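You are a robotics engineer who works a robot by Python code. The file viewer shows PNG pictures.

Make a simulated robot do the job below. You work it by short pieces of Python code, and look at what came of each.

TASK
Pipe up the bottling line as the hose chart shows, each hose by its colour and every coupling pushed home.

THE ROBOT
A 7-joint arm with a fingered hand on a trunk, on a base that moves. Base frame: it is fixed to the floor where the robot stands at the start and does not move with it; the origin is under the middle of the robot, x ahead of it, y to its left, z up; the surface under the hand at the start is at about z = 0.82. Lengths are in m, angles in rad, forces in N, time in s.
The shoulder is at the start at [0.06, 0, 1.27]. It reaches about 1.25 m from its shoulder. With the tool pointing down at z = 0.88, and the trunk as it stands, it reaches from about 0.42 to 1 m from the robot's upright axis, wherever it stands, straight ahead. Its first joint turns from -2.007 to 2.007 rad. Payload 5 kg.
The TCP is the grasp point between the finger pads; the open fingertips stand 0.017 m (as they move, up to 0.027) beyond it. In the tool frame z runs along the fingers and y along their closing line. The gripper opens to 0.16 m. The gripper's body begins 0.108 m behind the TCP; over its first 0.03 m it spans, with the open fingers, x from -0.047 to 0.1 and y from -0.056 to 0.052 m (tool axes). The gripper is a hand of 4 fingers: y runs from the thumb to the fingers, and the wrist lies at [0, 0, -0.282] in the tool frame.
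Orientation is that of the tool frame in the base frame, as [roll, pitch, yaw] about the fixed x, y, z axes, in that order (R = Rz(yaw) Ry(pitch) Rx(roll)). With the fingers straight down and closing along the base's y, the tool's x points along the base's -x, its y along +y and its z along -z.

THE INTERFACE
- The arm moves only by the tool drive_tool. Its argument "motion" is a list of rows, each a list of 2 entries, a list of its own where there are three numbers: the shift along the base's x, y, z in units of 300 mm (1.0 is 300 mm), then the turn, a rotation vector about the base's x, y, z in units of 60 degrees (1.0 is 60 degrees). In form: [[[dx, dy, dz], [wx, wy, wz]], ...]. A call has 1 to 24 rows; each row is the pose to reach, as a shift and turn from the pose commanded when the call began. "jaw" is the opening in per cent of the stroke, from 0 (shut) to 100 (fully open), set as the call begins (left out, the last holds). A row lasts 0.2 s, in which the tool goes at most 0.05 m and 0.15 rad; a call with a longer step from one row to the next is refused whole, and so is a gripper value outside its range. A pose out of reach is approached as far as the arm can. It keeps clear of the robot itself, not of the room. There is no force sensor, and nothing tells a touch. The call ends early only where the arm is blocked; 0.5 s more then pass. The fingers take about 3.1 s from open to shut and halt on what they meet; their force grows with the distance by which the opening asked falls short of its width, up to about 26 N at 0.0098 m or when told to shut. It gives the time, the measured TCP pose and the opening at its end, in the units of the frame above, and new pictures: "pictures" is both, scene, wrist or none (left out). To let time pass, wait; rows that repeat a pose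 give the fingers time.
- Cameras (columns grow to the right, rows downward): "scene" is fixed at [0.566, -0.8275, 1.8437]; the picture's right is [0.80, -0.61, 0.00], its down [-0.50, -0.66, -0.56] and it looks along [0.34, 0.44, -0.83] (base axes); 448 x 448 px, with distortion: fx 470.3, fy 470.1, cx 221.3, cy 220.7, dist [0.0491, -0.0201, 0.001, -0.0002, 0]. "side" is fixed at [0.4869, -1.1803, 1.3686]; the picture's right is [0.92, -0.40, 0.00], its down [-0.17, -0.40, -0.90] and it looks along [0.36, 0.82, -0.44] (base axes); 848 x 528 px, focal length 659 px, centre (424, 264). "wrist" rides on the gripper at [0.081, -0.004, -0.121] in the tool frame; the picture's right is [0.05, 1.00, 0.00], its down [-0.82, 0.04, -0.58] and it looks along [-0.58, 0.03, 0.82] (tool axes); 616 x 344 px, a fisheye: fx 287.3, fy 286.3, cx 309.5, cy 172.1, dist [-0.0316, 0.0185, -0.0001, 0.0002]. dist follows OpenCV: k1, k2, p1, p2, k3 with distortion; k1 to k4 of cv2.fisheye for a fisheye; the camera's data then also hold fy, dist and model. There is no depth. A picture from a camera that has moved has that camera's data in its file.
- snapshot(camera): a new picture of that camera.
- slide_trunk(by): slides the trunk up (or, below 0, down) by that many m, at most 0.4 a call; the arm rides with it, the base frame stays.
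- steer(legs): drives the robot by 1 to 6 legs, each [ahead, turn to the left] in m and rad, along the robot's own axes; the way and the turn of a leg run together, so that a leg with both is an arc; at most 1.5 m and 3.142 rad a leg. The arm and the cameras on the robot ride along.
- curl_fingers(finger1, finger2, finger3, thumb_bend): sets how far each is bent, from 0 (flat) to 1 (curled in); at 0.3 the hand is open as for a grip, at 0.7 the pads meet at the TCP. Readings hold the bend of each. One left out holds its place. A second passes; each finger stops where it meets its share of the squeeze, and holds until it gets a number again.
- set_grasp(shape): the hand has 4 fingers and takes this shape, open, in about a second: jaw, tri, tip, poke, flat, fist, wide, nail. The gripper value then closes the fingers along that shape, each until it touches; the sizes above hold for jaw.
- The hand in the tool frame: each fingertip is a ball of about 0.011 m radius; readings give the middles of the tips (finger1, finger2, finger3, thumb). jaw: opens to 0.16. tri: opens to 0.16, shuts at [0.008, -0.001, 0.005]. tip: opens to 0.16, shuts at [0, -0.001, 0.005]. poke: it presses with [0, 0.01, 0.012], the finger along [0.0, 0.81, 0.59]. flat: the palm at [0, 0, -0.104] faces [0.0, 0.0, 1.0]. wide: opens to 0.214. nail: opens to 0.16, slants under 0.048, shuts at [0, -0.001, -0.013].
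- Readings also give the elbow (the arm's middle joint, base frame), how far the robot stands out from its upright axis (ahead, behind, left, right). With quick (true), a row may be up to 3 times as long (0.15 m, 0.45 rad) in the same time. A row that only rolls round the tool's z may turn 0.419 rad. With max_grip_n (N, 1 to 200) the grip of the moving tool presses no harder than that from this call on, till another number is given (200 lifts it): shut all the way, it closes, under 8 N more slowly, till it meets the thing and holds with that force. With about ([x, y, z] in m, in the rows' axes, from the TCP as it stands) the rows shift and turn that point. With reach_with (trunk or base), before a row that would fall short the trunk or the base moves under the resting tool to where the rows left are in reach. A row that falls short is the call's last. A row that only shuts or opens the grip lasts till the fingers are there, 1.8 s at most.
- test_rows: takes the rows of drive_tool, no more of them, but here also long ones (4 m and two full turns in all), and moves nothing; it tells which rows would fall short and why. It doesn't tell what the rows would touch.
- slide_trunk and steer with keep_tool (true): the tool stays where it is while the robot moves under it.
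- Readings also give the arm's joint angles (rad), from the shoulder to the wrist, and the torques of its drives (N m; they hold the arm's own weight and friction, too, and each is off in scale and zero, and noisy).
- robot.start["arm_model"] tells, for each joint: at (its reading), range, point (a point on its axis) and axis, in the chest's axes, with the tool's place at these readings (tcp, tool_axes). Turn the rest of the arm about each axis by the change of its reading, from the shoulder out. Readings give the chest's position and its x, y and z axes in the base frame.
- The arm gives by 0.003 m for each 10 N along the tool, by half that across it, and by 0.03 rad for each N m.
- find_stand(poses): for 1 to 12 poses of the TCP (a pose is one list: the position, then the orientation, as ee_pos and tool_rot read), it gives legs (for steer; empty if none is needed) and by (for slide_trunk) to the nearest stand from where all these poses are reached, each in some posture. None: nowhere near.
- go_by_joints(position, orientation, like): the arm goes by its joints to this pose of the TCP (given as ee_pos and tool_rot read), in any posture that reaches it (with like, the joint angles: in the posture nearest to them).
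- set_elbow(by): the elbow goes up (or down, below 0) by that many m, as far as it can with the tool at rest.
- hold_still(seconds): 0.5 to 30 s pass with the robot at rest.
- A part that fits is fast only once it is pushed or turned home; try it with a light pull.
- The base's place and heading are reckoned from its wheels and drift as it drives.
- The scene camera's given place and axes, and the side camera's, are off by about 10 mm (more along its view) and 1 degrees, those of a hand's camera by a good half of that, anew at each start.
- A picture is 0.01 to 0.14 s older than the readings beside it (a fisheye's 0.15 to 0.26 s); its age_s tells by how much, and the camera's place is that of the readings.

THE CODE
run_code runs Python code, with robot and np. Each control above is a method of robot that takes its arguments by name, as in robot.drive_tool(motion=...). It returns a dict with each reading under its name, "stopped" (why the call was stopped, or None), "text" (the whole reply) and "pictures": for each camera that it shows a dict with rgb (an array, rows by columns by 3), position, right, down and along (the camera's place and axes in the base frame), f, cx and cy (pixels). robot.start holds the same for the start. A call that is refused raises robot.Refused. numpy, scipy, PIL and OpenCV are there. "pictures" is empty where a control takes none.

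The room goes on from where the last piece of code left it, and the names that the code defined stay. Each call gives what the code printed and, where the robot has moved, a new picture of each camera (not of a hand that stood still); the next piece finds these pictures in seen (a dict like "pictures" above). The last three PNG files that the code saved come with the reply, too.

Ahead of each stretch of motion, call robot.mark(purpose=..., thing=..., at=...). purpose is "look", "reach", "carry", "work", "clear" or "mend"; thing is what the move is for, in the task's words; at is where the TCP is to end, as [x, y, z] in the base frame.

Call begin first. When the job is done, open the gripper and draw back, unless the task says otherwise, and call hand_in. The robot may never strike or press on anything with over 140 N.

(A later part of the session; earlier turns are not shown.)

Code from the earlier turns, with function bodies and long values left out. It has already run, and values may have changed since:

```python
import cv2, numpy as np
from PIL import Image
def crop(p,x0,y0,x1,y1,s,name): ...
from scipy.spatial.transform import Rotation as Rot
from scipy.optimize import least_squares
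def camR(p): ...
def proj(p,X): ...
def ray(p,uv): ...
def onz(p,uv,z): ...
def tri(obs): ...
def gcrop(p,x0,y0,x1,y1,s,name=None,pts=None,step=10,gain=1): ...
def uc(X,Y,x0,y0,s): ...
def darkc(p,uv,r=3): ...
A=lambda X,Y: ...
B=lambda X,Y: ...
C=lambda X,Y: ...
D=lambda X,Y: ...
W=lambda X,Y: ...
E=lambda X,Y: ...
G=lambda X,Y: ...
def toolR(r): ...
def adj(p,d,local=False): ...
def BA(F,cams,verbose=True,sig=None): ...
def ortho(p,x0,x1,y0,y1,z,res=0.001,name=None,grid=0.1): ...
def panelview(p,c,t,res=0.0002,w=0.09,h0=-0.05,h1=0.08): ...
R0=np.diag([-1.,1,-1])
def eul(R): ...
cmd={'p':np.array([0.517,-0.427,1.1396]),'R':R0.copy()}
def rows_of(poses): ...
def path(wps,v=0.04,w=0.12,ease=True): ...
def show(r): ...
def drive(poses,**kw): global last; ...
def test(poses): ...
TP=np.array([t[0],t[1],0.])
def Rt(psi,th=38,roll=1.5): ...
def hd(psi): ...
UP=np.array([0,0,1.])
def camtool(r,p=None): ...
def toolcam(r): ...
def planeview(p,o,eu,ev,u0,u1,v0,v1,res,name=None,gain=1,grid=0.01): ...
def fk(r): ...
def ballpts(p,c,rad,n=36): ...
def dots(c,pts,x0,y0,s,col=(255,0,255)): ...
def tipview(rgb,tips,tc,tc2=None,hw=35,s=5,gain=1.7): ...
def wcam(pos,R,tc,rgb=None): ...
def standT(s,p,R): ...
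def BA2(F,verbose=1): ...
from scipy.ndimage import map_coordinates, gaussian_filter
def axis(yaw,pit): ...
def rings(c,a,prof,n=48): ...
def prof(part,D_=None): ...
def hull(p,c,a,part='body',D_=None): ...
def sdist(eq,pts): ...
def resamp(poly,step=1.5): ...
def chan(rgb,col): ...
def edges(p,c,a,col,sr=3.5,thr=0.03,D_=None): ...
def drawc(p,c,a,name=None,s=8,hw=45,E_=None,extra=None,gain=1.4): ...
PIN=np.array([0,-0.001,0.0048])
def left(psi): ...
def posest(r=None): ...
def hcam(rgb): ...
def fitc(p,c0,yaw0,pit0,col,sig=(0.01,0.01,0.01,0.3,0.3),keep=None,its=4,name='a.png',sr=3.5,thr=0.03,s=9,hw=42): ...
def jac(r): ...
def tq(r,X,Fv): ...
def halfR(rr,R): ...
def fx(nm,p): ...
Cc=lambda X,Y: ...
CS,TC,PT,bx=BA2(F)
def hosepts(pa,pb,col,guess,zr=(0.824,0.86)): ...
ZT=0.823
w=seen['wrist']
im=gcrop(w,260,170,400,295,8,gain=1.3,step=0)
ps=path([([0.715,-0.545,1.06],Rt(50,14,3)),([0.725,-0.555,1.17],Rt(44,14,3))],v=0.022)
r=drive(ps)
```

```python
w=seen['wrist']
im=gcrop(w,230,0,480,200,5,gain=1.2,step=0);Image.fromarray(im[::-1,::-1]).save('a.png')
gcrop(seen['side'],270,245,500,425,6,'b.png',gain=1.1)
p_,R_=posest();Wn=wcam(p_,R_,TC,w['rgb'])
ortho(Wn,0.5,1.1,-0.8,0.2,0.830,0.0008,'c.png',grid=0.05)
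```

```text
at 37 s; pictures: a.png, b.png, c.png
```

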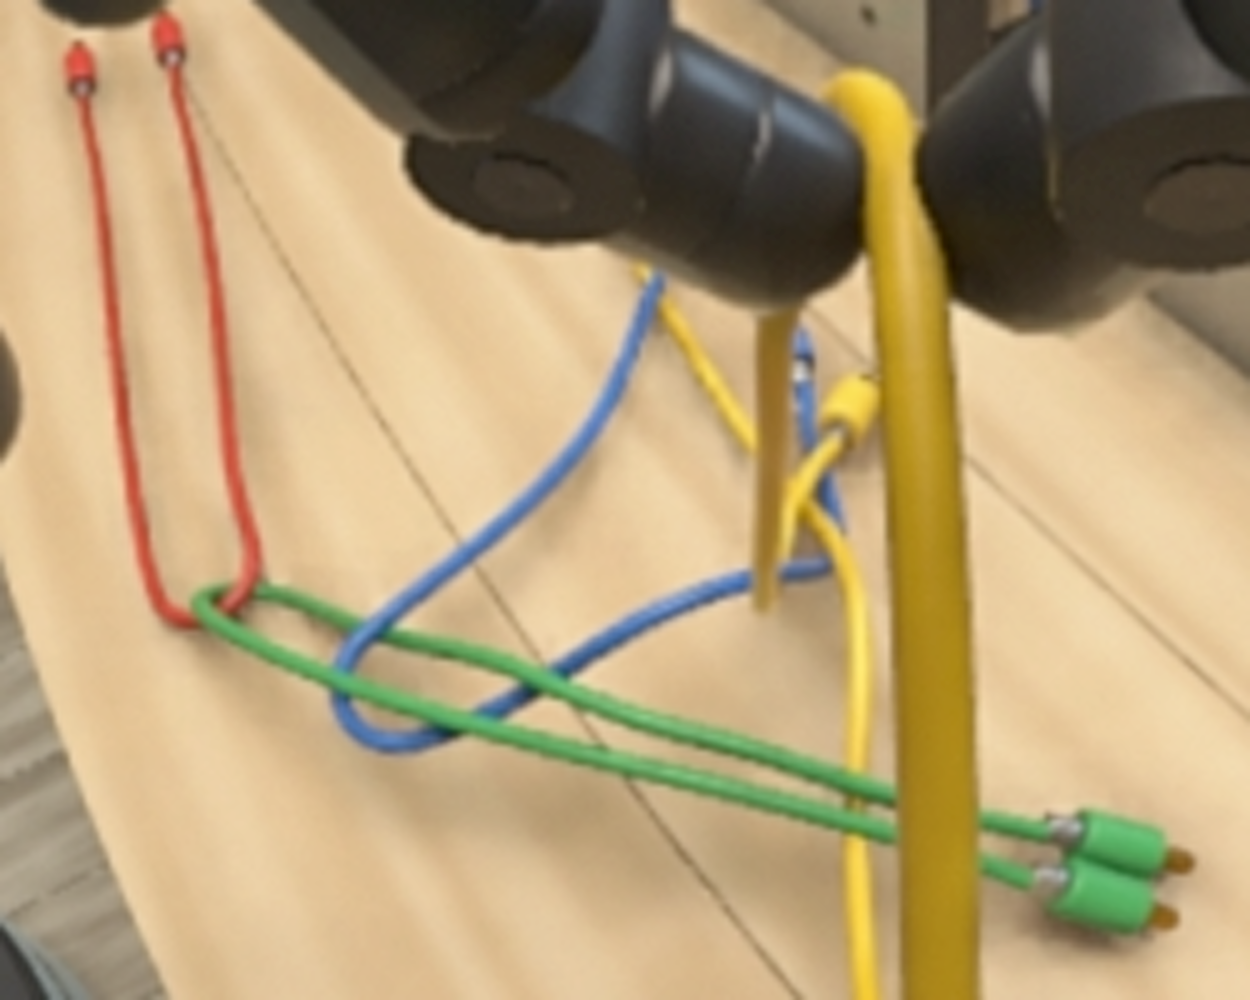

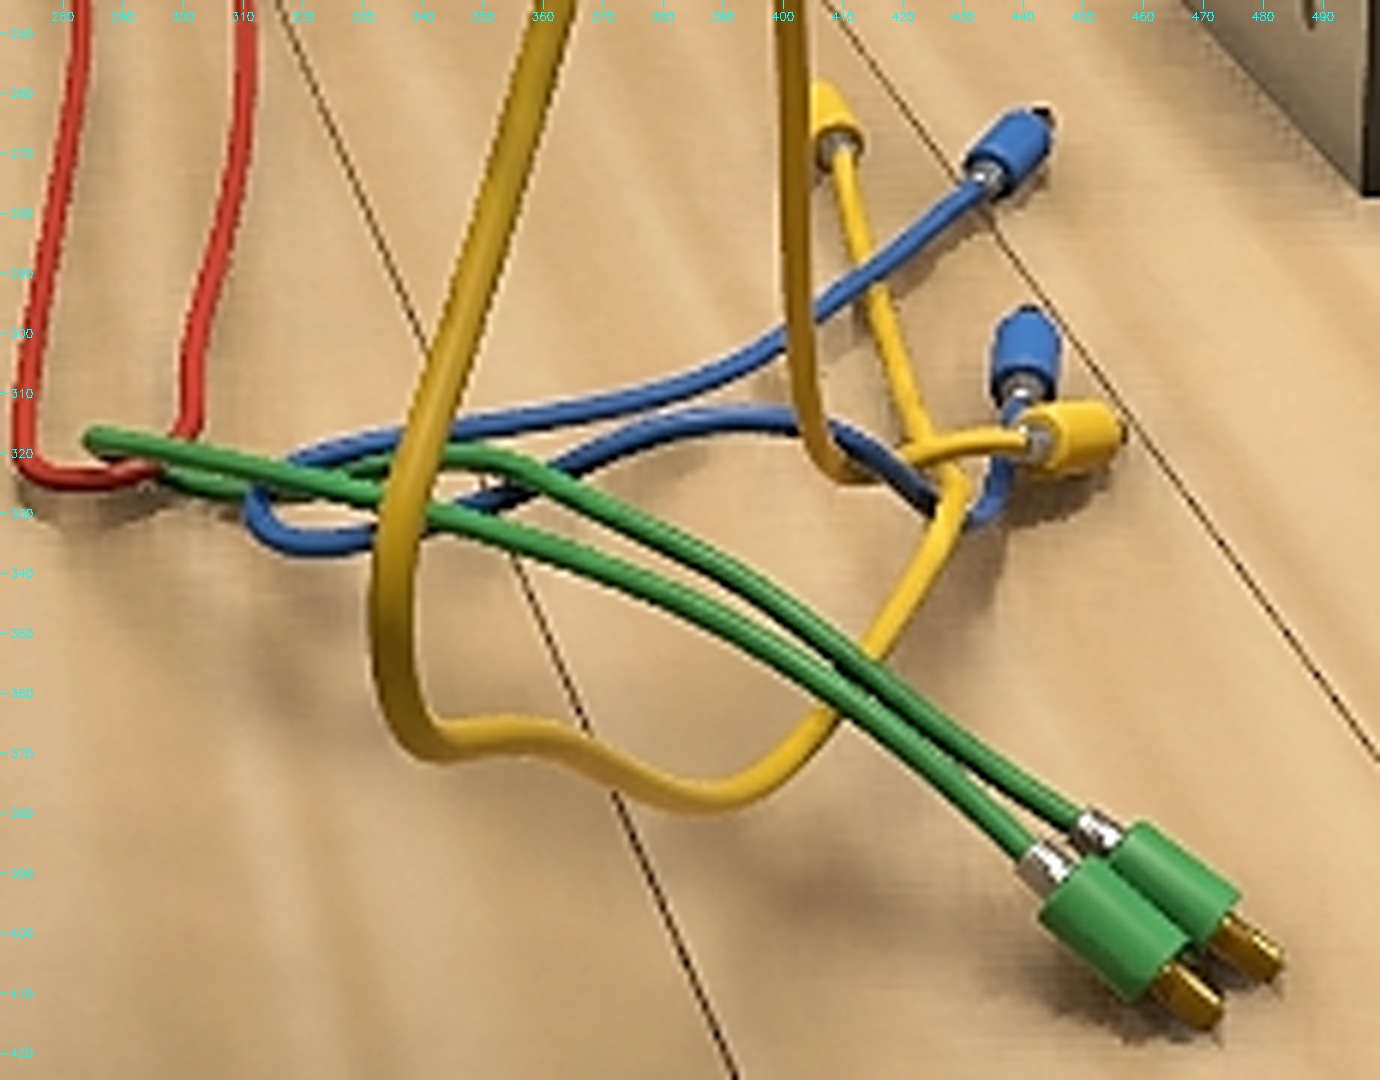

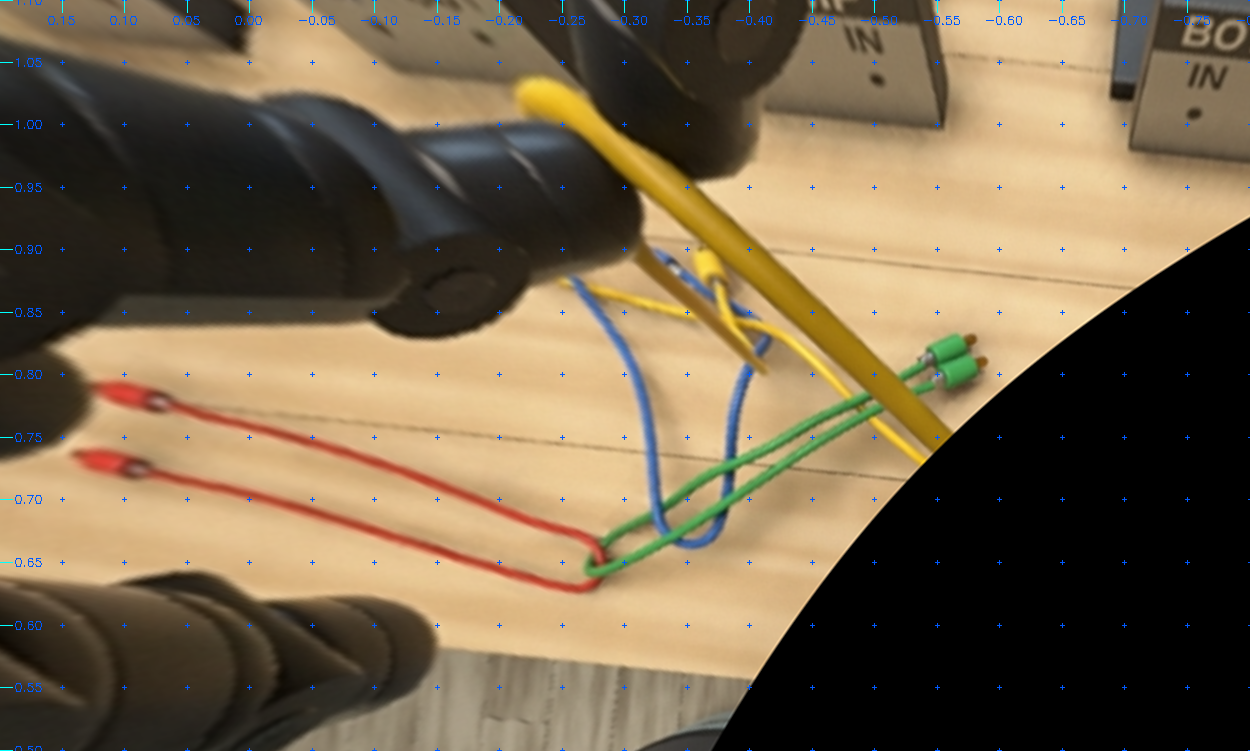

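```python
ps=path([([0.715,-0.585,1.04],Rt(44,14,3)),([0.69,-0.635,0.92],Rt(42,14,3)),([0.68,-0.645,0.862],Rt(42,14,3))],v=0.024)
test(ps)
robot.mark(purpose='mend',thing='yellow hose',at=[0.68,-0.645,0.862])
r=drive(ps);print(r['bend'])
```

```text
every row is in reach
fingertips at the last pose, as now bent (base frame): [[0.597, -0.594, 0.855], [0.675, -0.636, 0.856], [0.64, -0.555, 0.869], [0.691, -0.655, 0.856]]
t 41.0 stop None ee [0.6812, -0.6463, 0.8598] err mm [ 1.2 -1.3 -2.2] rot mrad [-2. -0.  0.] grip 0.0
  q [1.138, 1.461, 0.775, 0.77, -0.595, 1.143, -2.986] tq [-0.75, -41.94, 8.77, -14.53, 0.29, 0.29, -0.03] chest [0.0009, 0.0003, 1.2736]
[0.28, 0.7, 0.28, 0.7]
at 41 s; pictures: scene, wrist, side
```

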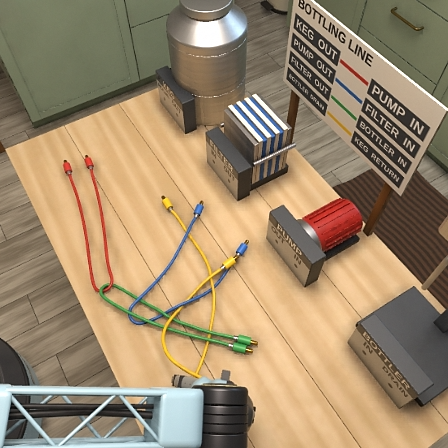

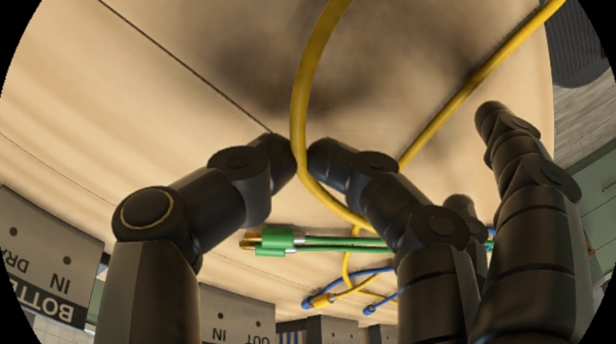

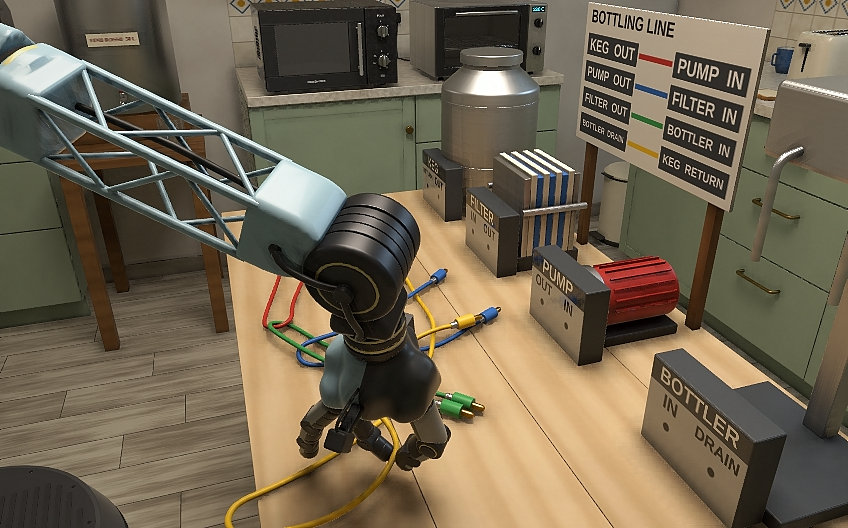

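```python
gcrop(seen['scene'],85,185,275,390,6,'a.png',gain=1.1)
ortho(fx('sc',seen['scene']),0.5,1.1,-0.8,0.2,0.831,0.0007,'c.png',grid=0.05)
gcrop(seen['side'],400,255,520,370,9,'b.png',gain=1.1)
```

```text
at 41 s; pictures: a.png, c.png, b.png
```

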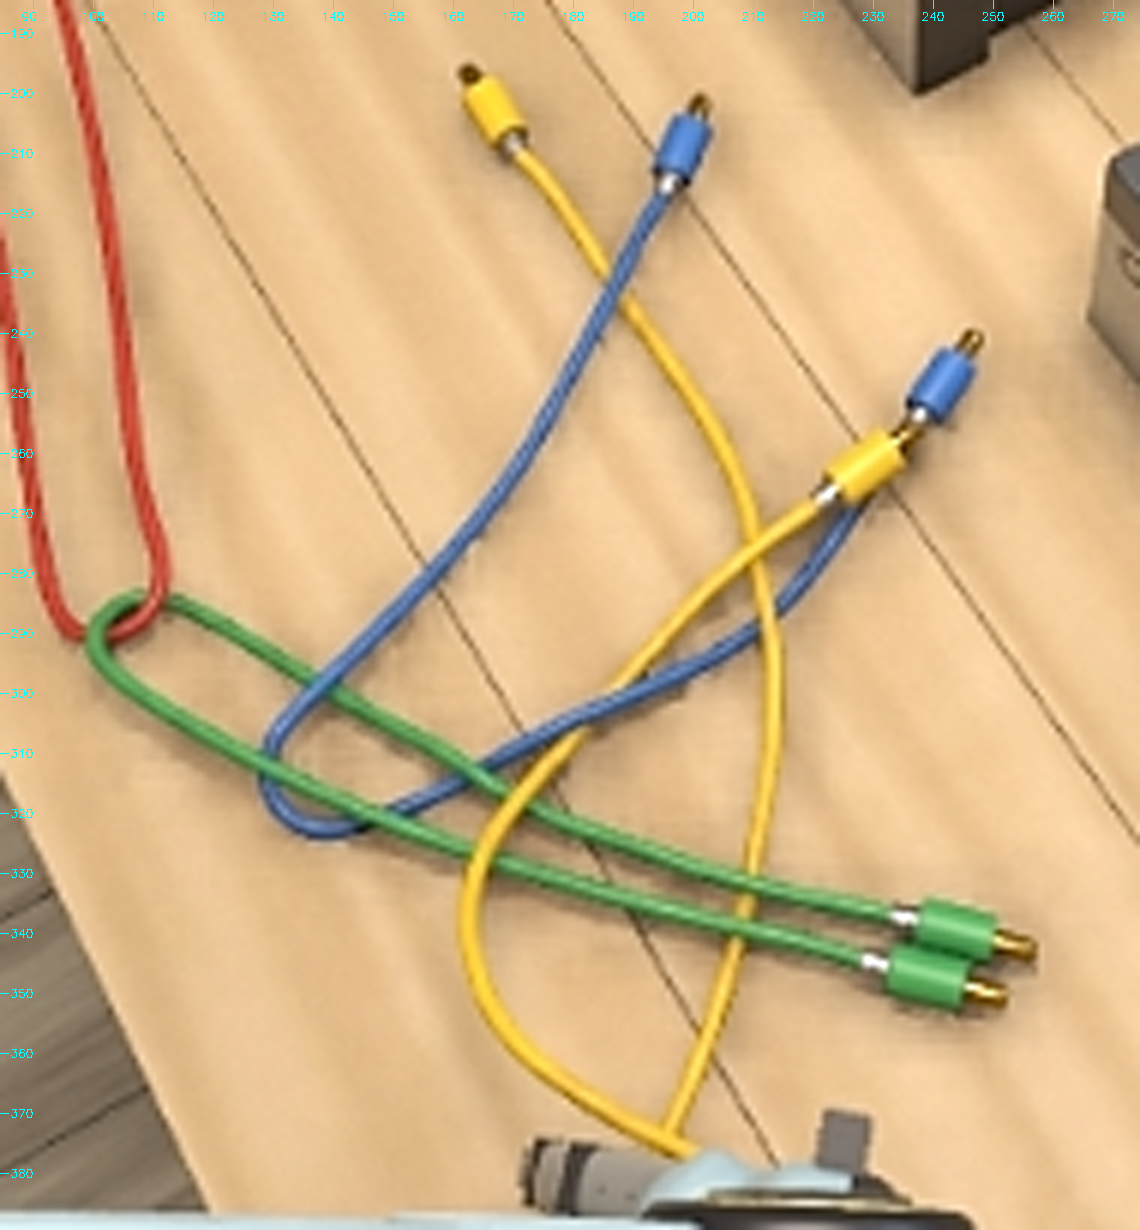

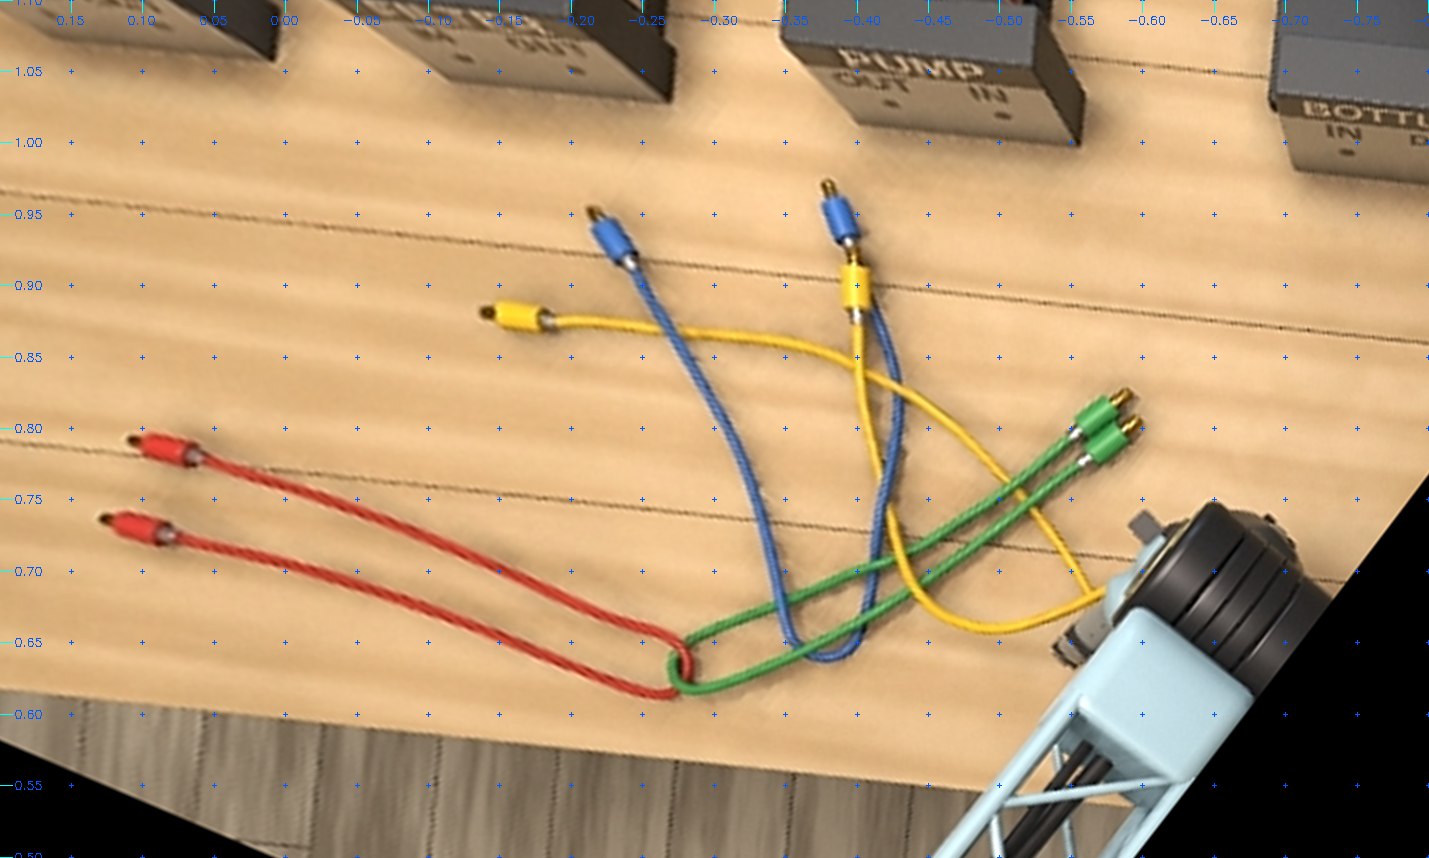

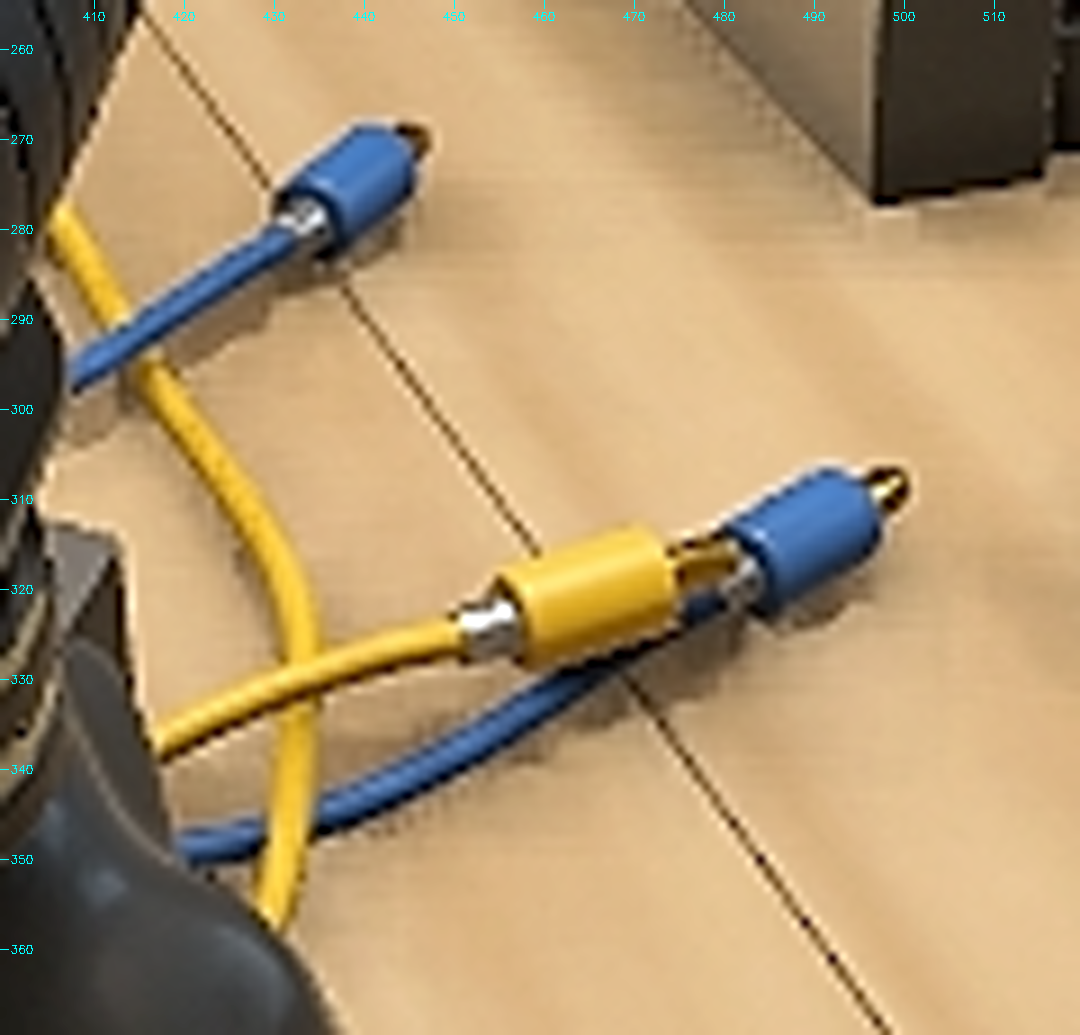

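```python
def fitw(cams_,c0,psi0,col,zsig=0.001,z0=None,name='a.png',its=4,psig=0.08,hw=None):
    x0=np.r_[c0[0],c0[1],ZT+0.009 if z0 is None else z0,np.radians(psi0),0];x=x0.copy();sig=np.array([0.02,0.02,zsig,0.3,psig])
    for it in range(its):
        Es=[edges(p,x[:3],axis(x[3],x[4]),col,sr=3.0 if it<2 else 2.0,thr=0.02) for p in cams_]
        def res(x): return np.concatenate([sdist(hull(p,x[:3],axis(x[3],x[4]))[1],E_)/0.5 for p,E_ in zip(cams_,Es) if len(E_)]+[(x-x0)/sig])
        x=least_squares(res,x,loss='soft_l1',f_scale=0.7,x_scale=[.001,.001,.001,.02,.02]).x
    print('centre',x[:3].round(4),'yaw,pitch',np.degrees(x[3:]).round(1),[len(e) for e in Es])
    ims=[]
    for p,E_ in zip(cams_,Es):
        h=40 if p.get('model')=='fisheye' else 20
        ims.append(drawc(p,x[:3],axis(x[3],x[4]),s=240//h,hw=h,E_=E_ if len(E_) else None,gain=1.2))
    if name: Image.fromarray(np.hstack(ims)).save(name)
    return x
S1=fx('sc',seen['scene']);D1=fx('sd',seen['side'])
xB2=fitw([S1,D1],[0.947,-0.388],16,'b')
xY1=fitw([S1,D1],[0.895,-0.403],2,'y',zsig=0.01,z0=0.839,name='b.png')
def Rt(psi,th=34,roll=0): return (Rot.from_euler('z',psi,degrees=True)*Rot.from_euler('x',roll,degrees=True)*Rot.from_euler('y',-th,degrees=True)).as_matrix()@R0
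RH=Rt(0)
psi=np.degrees(xB2[3]);Rg=Rt(psi)
P=xB2[:3]-hd(psi)*0.004;P[2]=ZT+0.012;g=P-Rg@PIN
robot.mark(purpose='clear',thing='yellow hose',at=[0.68,-0.645,0.90])
r=drive([(cmd['p'],cmd['R'])],jaw=19)
robot.mark(purpose='reach',thing='blue hose coupling',at=g.tolist())
ps=path([([0.69,-0.635,0.905],Rt(40,16,3)),([0.83,-0.48,0.935],Rt(26,27,1)),(g+UP*0.04-hd(psi)*0.008,Rg)],v=0.036)
test(ps)
r=drive(ps);print(r['bend'])
```

```text
centre [ 0.9482 -0.3877  0.8325] yaw,pitch [ 38.2 -16.9] [24, 32]
centre [ 0.8964 -0.4045  0.8422] yaw,pitch [9.6 1.5] [27, 39]
t 42.3 stop None ee [0.6816, -0.6459, 0.8598] err mm [ 1.6 -0.9 -2.2] rot mrad [-3.  1.  0.] grip 0.0325
  q [1.138, 1.459, 0.775, 0.771, -0.597, 1.141, -2.985] tq [-0.77, -42.92, 9.04, -15.13, 0.21, 0.3, -0.1] chest [0.0009, 0.0002, 1.2736]
every row is in reach
fingertips at the last pose, as now bent (base frame): [[0.834, -0.319, 0.874], [0.923, -0.374, 0.874], [0.873, -0.288, 0.908], [0.956, -0.417, 0.876]]
t 45.5 stop None ee [0.9372, -0.3991, 0.8809] err mm [ 1.2 -3.1  1.9] rot mrad [-4.  3. -1.] grip 0.0325
  q [0.901, 1.51, 0.929, 0.822, -0.457, 0.85, -2.773] tq [0.04, -41.79, 11.08, -12.57, 0.5, -0.36, -0.06] chest [0.0008, 0.0005, 1.2736]
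[0.02, 0.62, 0.02, 0.62]
at 45 s; pictures: scene, wrist, side, a.png, b.png
```

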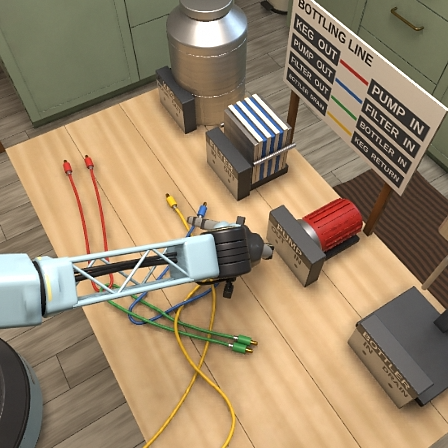

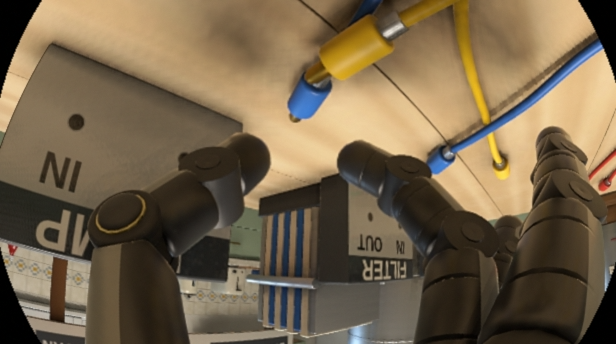

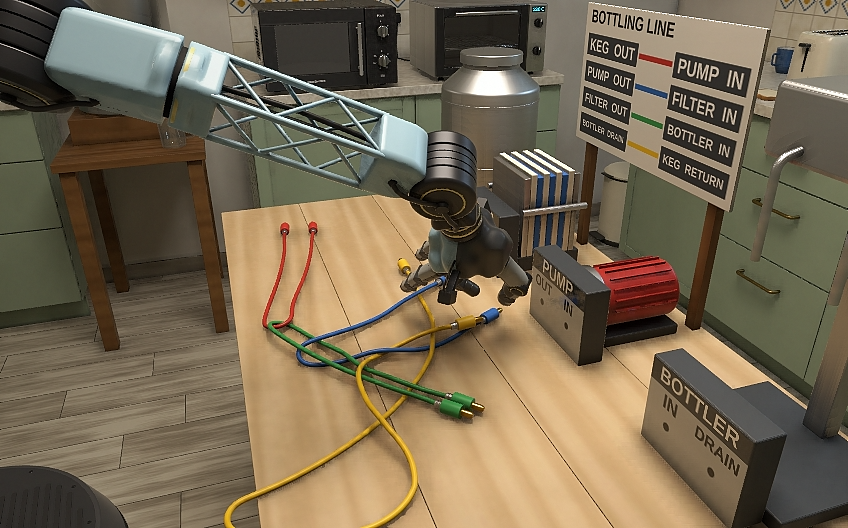

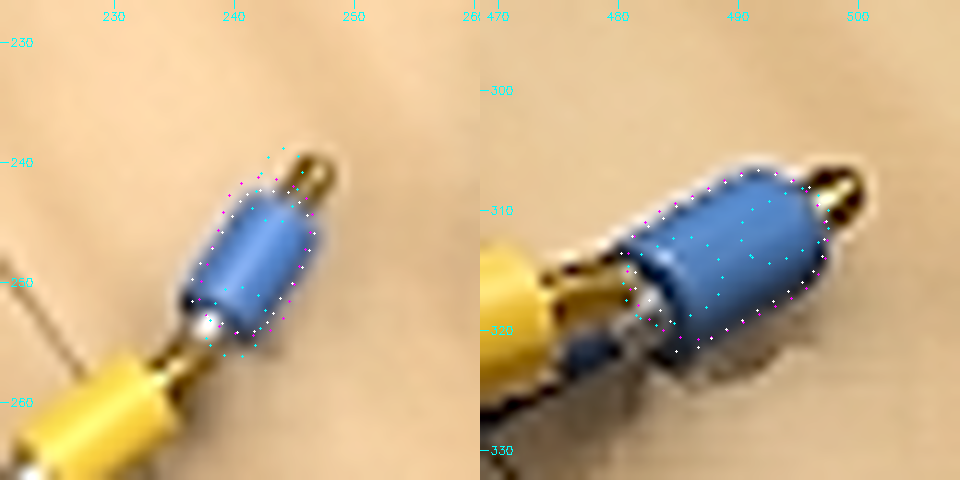

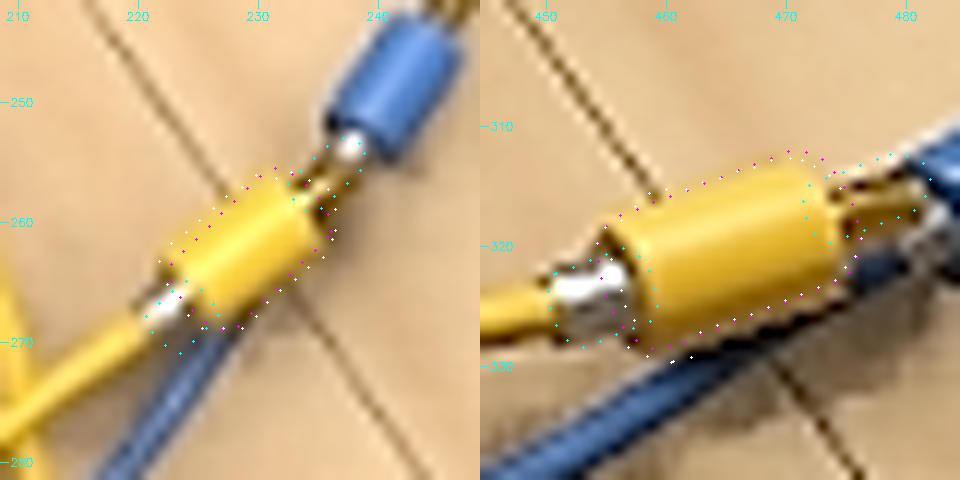

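```python
def curW():
    p_,R_=posest();return wcam(p_,R_,TC,seen['wrist']['rgb'])
Wn=curW()
print(proj(Wn,[PT['pump_in'],PT['fil_out'],PT['pump_br']]).round(1),darkc(Wn,(76,122),10),darkc(Wn,(370,217),5))
xB2=fitw([Wn],[0.948,-0.388],16,'b',zsig=0.0003,psig=0.005)
gcrop(Wn,260,0,420,140,7,'b.png',gain=1.2)
```

```text
[[ 74.5 120.8]
 [371.  216.8]
 [ 48.1  41.4]] [ 76.09938093 121.57278182] [369.92564595 216.50136316]
centre [ 0.951  -0.3875  0.8283] yaw,pitch [21.1 -0.1] [78]
at 45 s; pictures: a.png, b.png
```

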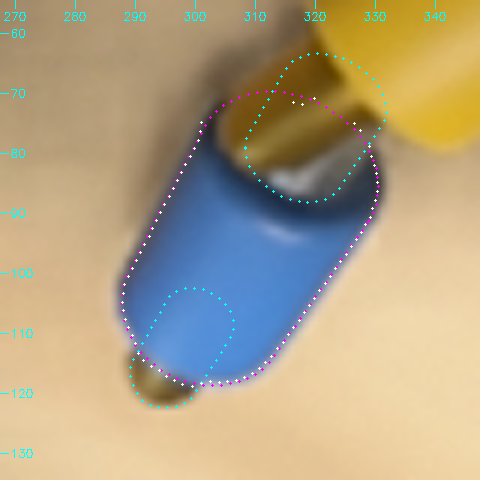

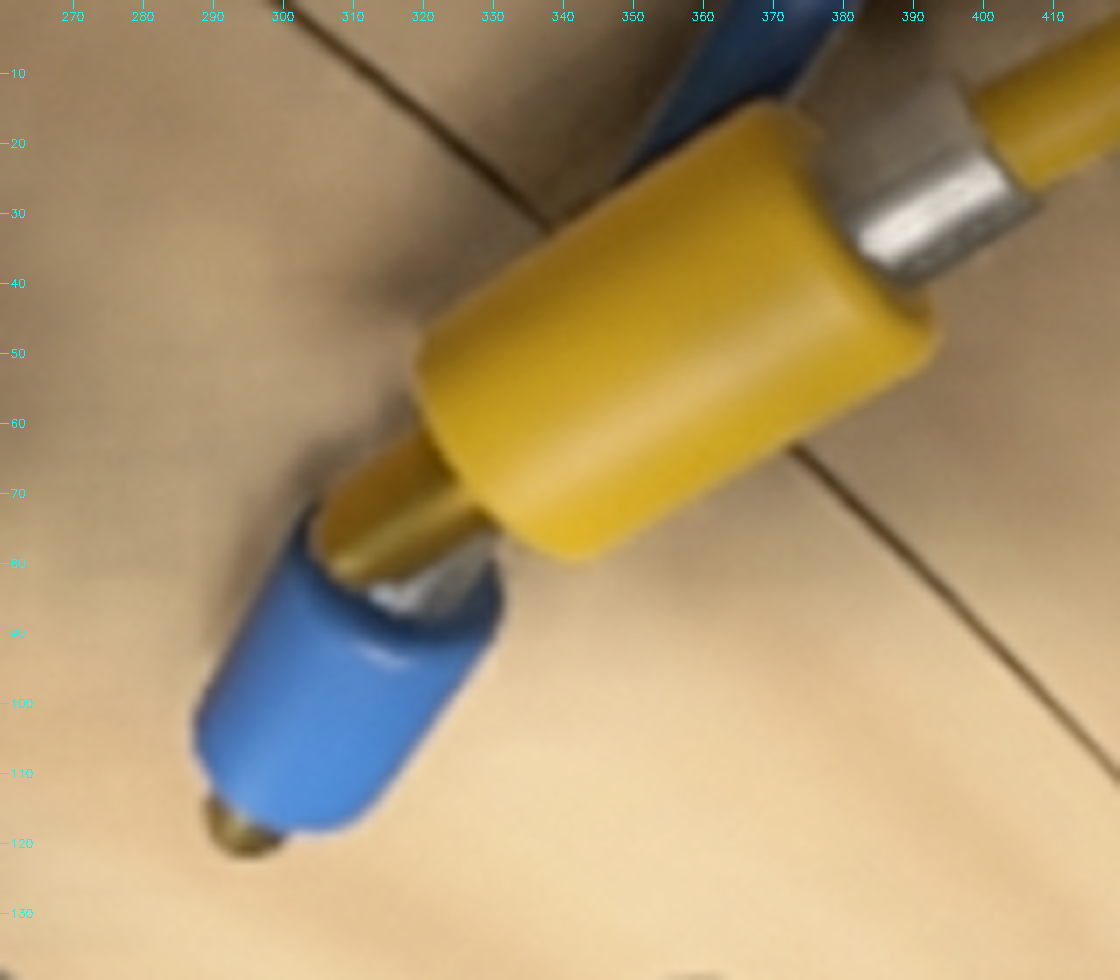

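```python
def edges(p,c,a,col,sr=3.0,thr=0.02,D_=None):
    poly,eq=hull(p,c,a,'body',D_);pts=resamp(poly);nr=eq[(pts@eq[:,:2].T+eq[:,2]).argmax(1),:2]
    f=p['rgb'].astype(float);ch_=chan(p['rgb'],col);ts=np.arange(-sr-1,sr+1.01,0.2);out=[]
    for q,n in zip(pts,nr):
        if not(2<q[0]<f.shape[1]-3 and 2<q[1]<f.shape[0]-3): continue
        tg=np.array([-n[1],n[0]]);V=np.zeros((len(ts),3));v=0
        for o in(-0.7,0,0.7):
            P=q+o*tg+np.outer(ts,n)
            for k in range(3): V[:,k]+=map_coordinates(f[...,k],[P[:,1],P[:,0]],order=1,mode='nearest')/3
            v=v+map_coordinates(ch_,[P[:,1],P[:,0]],order=1,mode='nearest')/3
        if v[:5].mean()-v[-5:].mean()<0.06: continue
        gq=np.linalg.norm(np.gradient(gaussian_filter(V,(3,0)),0.2,axis=0),axis=1);i=5+gq[5:-5].argmax()
        if gq[i]>5 and gq[i]>=gq[i-1] and gq[i]>=gq[i+1]: out.append(q+ts[i]*n)
    return np.array(out)
def holec(p,X,rad=0.00525):
    # centre of a port in the picture, by its dark disc, perspective removed
    n=31;u=np.linspace(-0.011,0.011,n*2+1);c=np.array(X,float).copy()
    for it in range(3):
        U,V=np.meshgrid(u,u);Q=c+U.reshape(-1,1)*TP+V.reshape(-1,1)*UP;uv=proj(p,Q)
        g_=map_coordinates(p['rgb'].astype(float).mean(2),[uv[:,1],uv[:,0]],order=1).reshape(U.shape);rr=np.hypot(U,V)
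        bg=np.median(g_[(rr>0.008)&(rr<0.011)]);dk=np.percentile(g_[rr<0.009],8)
        wgt=np.clip((bg-g_)/(bg-dk)*2-0.5,0,1)*(rr<0.0095)
        c=c+TP*(wgt*U).sum()/wgt.sum()+UP*(wgt*V).sum()/wgt.sum()
    dia=2*np.sqrt(wgt.sum()/np.pi)*(u[1]-u[0])
    return proj(p,c)[0],c-X,dia
def refine(p_,R_,rgb,ports=(),extra=(),sp=0.0008,sr=0.002,quiet=False):
    W_=wcam(p_,R_,TC,rgb);obs=[]
    for k in ports:
        uv,d,dia=holec(W_,PT[k]);obs.append((PT[k],uv,0.25))
        if not quiet: print(k,'seen off mm (left,up)',round(d@TP*1e3,1),round(d[2]*1e3,1),'dia',round(dia*1e3,1))
    obs+=[(PT[k],np.array(uv),0.6) for k,uv in extra]
    def mk(x): return p_+x[:3],Rot.from_rotvec(x[3:]).as_matrix()@R_
    def res(x):
        W_=wcam(*mk(x),TC);return np.concatenate([(proj(W_,X)[0]-uv)/s for X,uv,s in obs]+[x[:3]/sp,x[3:]/sr])
    s=least_squares(res,np.zeros(6),x_scale=0.001)
    if not quiet: print('pose corr',(s.x*1e3).round(1),'res',s.fun[:-6].round(1))
    return mk(s.x)
pr,Rr=refine(*posest(),seen['wrist']['rgb'],['pump_in','fil_out'])
Wn=wcam(pr,Rr,TC,seen['wrist']['rgb'])
xB2=fitw([Wn],[0.948,-0.388],20,'b',zsig=0.0003,psig=0.005)
xY=fitw([Wn],[0.896,-0.4045],3,'y',zsig=0.003,z0=0.841,psig=0.1,name='b.png')
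```

```text
pump_in seen off mm (left,up) 1.1 0.2 dia 10.0
fil_out seen off mm (left,up) -2.3 -0.0 dia 9.9
pose corr [-1.6 -0.8  0.5  0.8 -0.2  0.8] res [-0.4 -0.2  0.7  0.3]
centre [ 0.9451 -0.3915  0.8321] yaw,pitch [20.6 -0.3] [78]
centre [ 0.8932 -0.4093  0.8433] yaw,pitch [  7.5 -10.4] [112]
at 45 s; pictures: a.png, b.png
```

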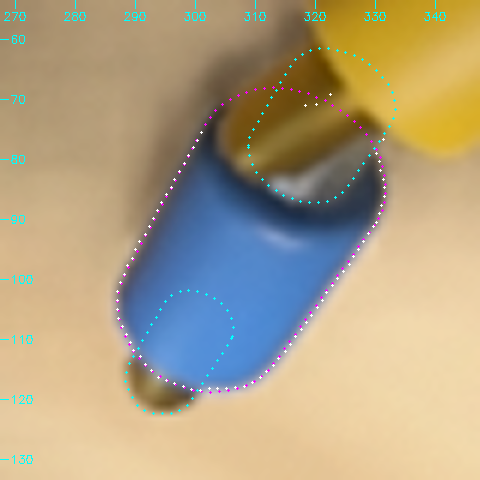

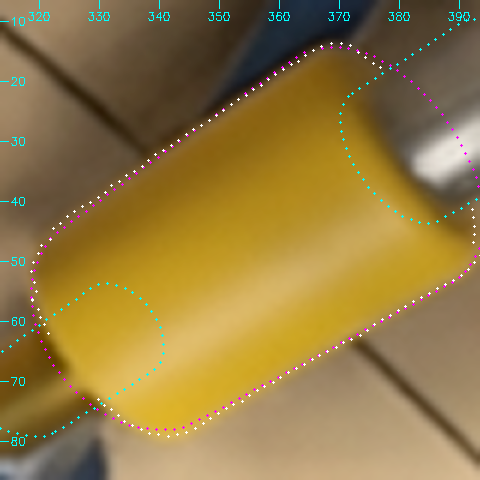

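```python
def hcam(rgb): return wcam(-RH@PIN,RH,TC,rgb)
BIAS=np.array([0.0005,-0.001,0.0005])
psi=20.6;Rg=Rt(psi)
P=xB2[:3]-hd(psi)*0.003;P[2]=ZT+0.0115;g=P-Rg@PIN-BIAS
robot.mark(purpose='reach',thing='blue hose coupling',at=g.tolist())
r=drive(path([(g+UP*0.018,Rg),(g,Rg)],v=0.009,w=0.08),jaw=17,pictures='wrist');print(r['fingertips'])
x,_=fitc(hcam(r['pictures']['wrist']['rgb']),[0.003,0,-0.003],0,0,'b',sig=(0.01,0.01,0.01,0.3,0.02))
gcrop(r['pictures']['wrist'],200,90,420,210,5,'b.png',gain=1.5)
```

```text
t 47.2 stop None ee [0.9404, -0.393, 0.8396] err mm [ 1.5 -1.5  1.6] rot mrad [-2. -4. -2.] grip 0.0274
  q [0.895, 1.456, 0.784, 1.016, -0.456, 0.517, -2.431] tq [-0.52, -38.04, 10.75, -12.72, 0.14, -0.41, -0.14] chest [0.0007, 0.0005, 1.2737]
[[0.0297, 0.1255, -0.0157], [0.0006, 0.0241, 0.0054], [-0.0294, 0.1242, -0.0137], [0.0, -0.0265, 0.0046]]
centre mm [-0.6  1.1 -4.2] yaw,pitch [-0.2 -0.3] front [14.4  1.1 -4.3] tip [30.4  1.  -4.4] n 52 med 0.02
at 47 s; pictures: scene, wrist, side, a.png, b.png
```

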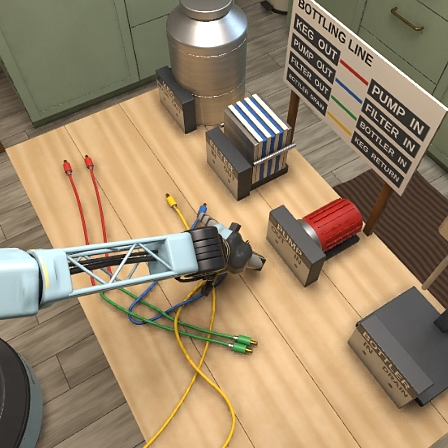

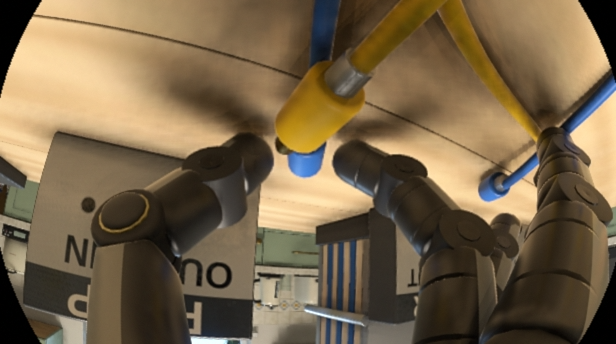

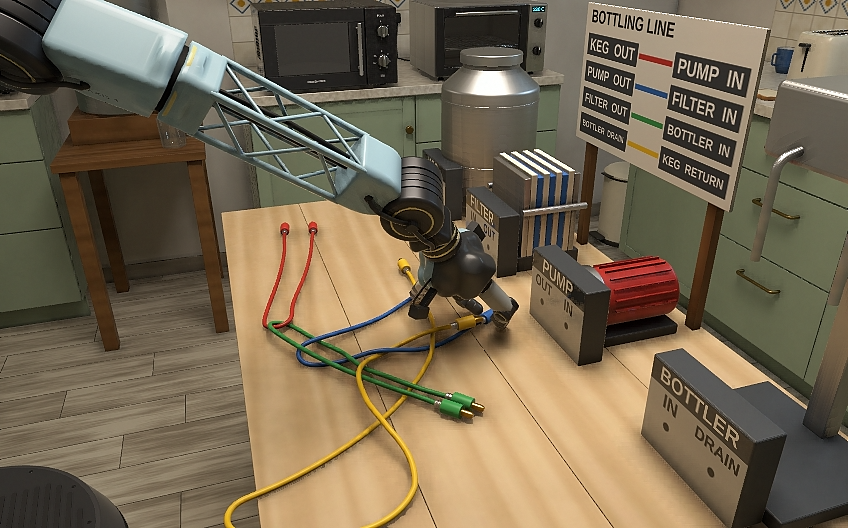

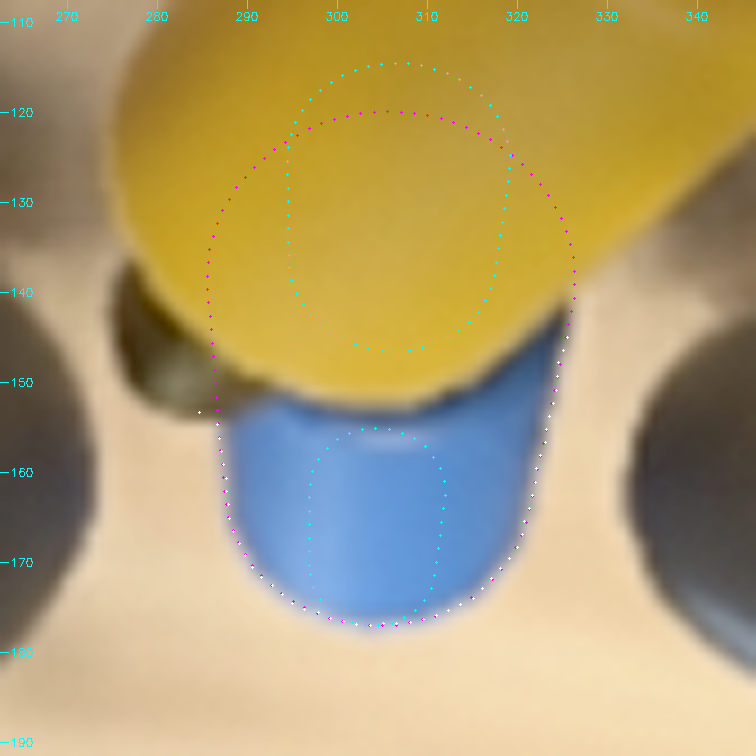

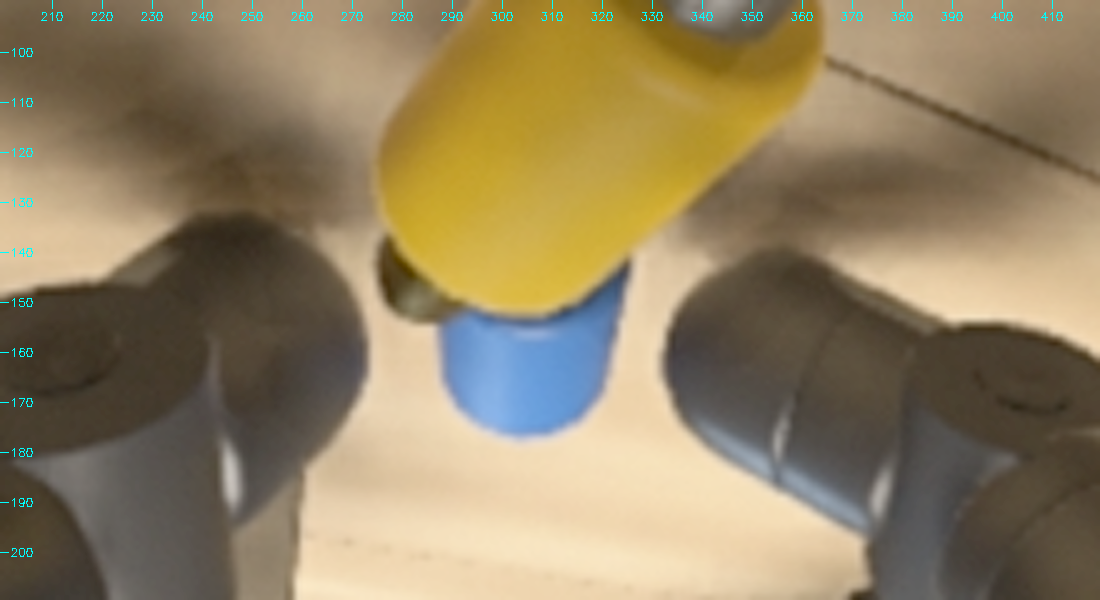

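```python
g=cmd['p']-hd(psi)*0.003+left(psi)*0.0005-UP*0.0005
r=drive([(g,Rg)])
r=robot.curl_fingers(finger2=0.72,thumb_bend=0.72);last=r;show(r);print(r['bend'],r['fingertips'])
wa=robot.snapshot(camera='wrist')['pictures']['wrist']
x,_=fitc(hcam(wa['rgb']),[0.003,0,-0.004],0,0,'b',sig=(0.01,0.01,0.01,0.3,0.02))
gcrop(wa,200,90,420,210,5,'b.png',gain=1.5)
```

```text
t 47.8 stop None ee [0.937, -0.3925, 0.8401] err mm [ 1.  -0.4  2.6] rot mrad [-3. -5. -2.] grip 0.0275
  q [0.902, 1.452, 0.782, 1.031, -0.457, 0.506, -2.429] tq [0.08, -37.81, 9.51, -10.15, 0.07, 0.08, -0.07] chest [0.0008, 0.0005, 1.2736]
t 48.8 stop None ee [0.9363, -0.393, 0.84] err mm [ 0.3 -0.9  2.5] rot mrad [-3. -5. -4.] grip 0.1326
  q [0.902, 1.45, 0.78, 1.033, -0.457, 0.504, -2.428] tq [-1.62, -37.2, 10.03, -10.17, 0.01, 0.24, -0.21] chest [0.0005, 0.0005, 1.2736]
[0.02, 0.67, 0.02, 0.68] [[0.0303, 0.1247, -0.0155], [-0.0001, 0.017, 0.007], [-0.0294, 0.1242, -0.0137], [0.0002, -0.0187, 0.0055]]
centre mm [ 36.    0.8 -15. ] yaw,pitch [-2.4  0.7] front [ 51.    0.2 -14.8] tip [ 67.   -0.5 -14.6] n 42 med 0.58
at 49 s; pictures: scene, wrist, side, a.png, b.png
```

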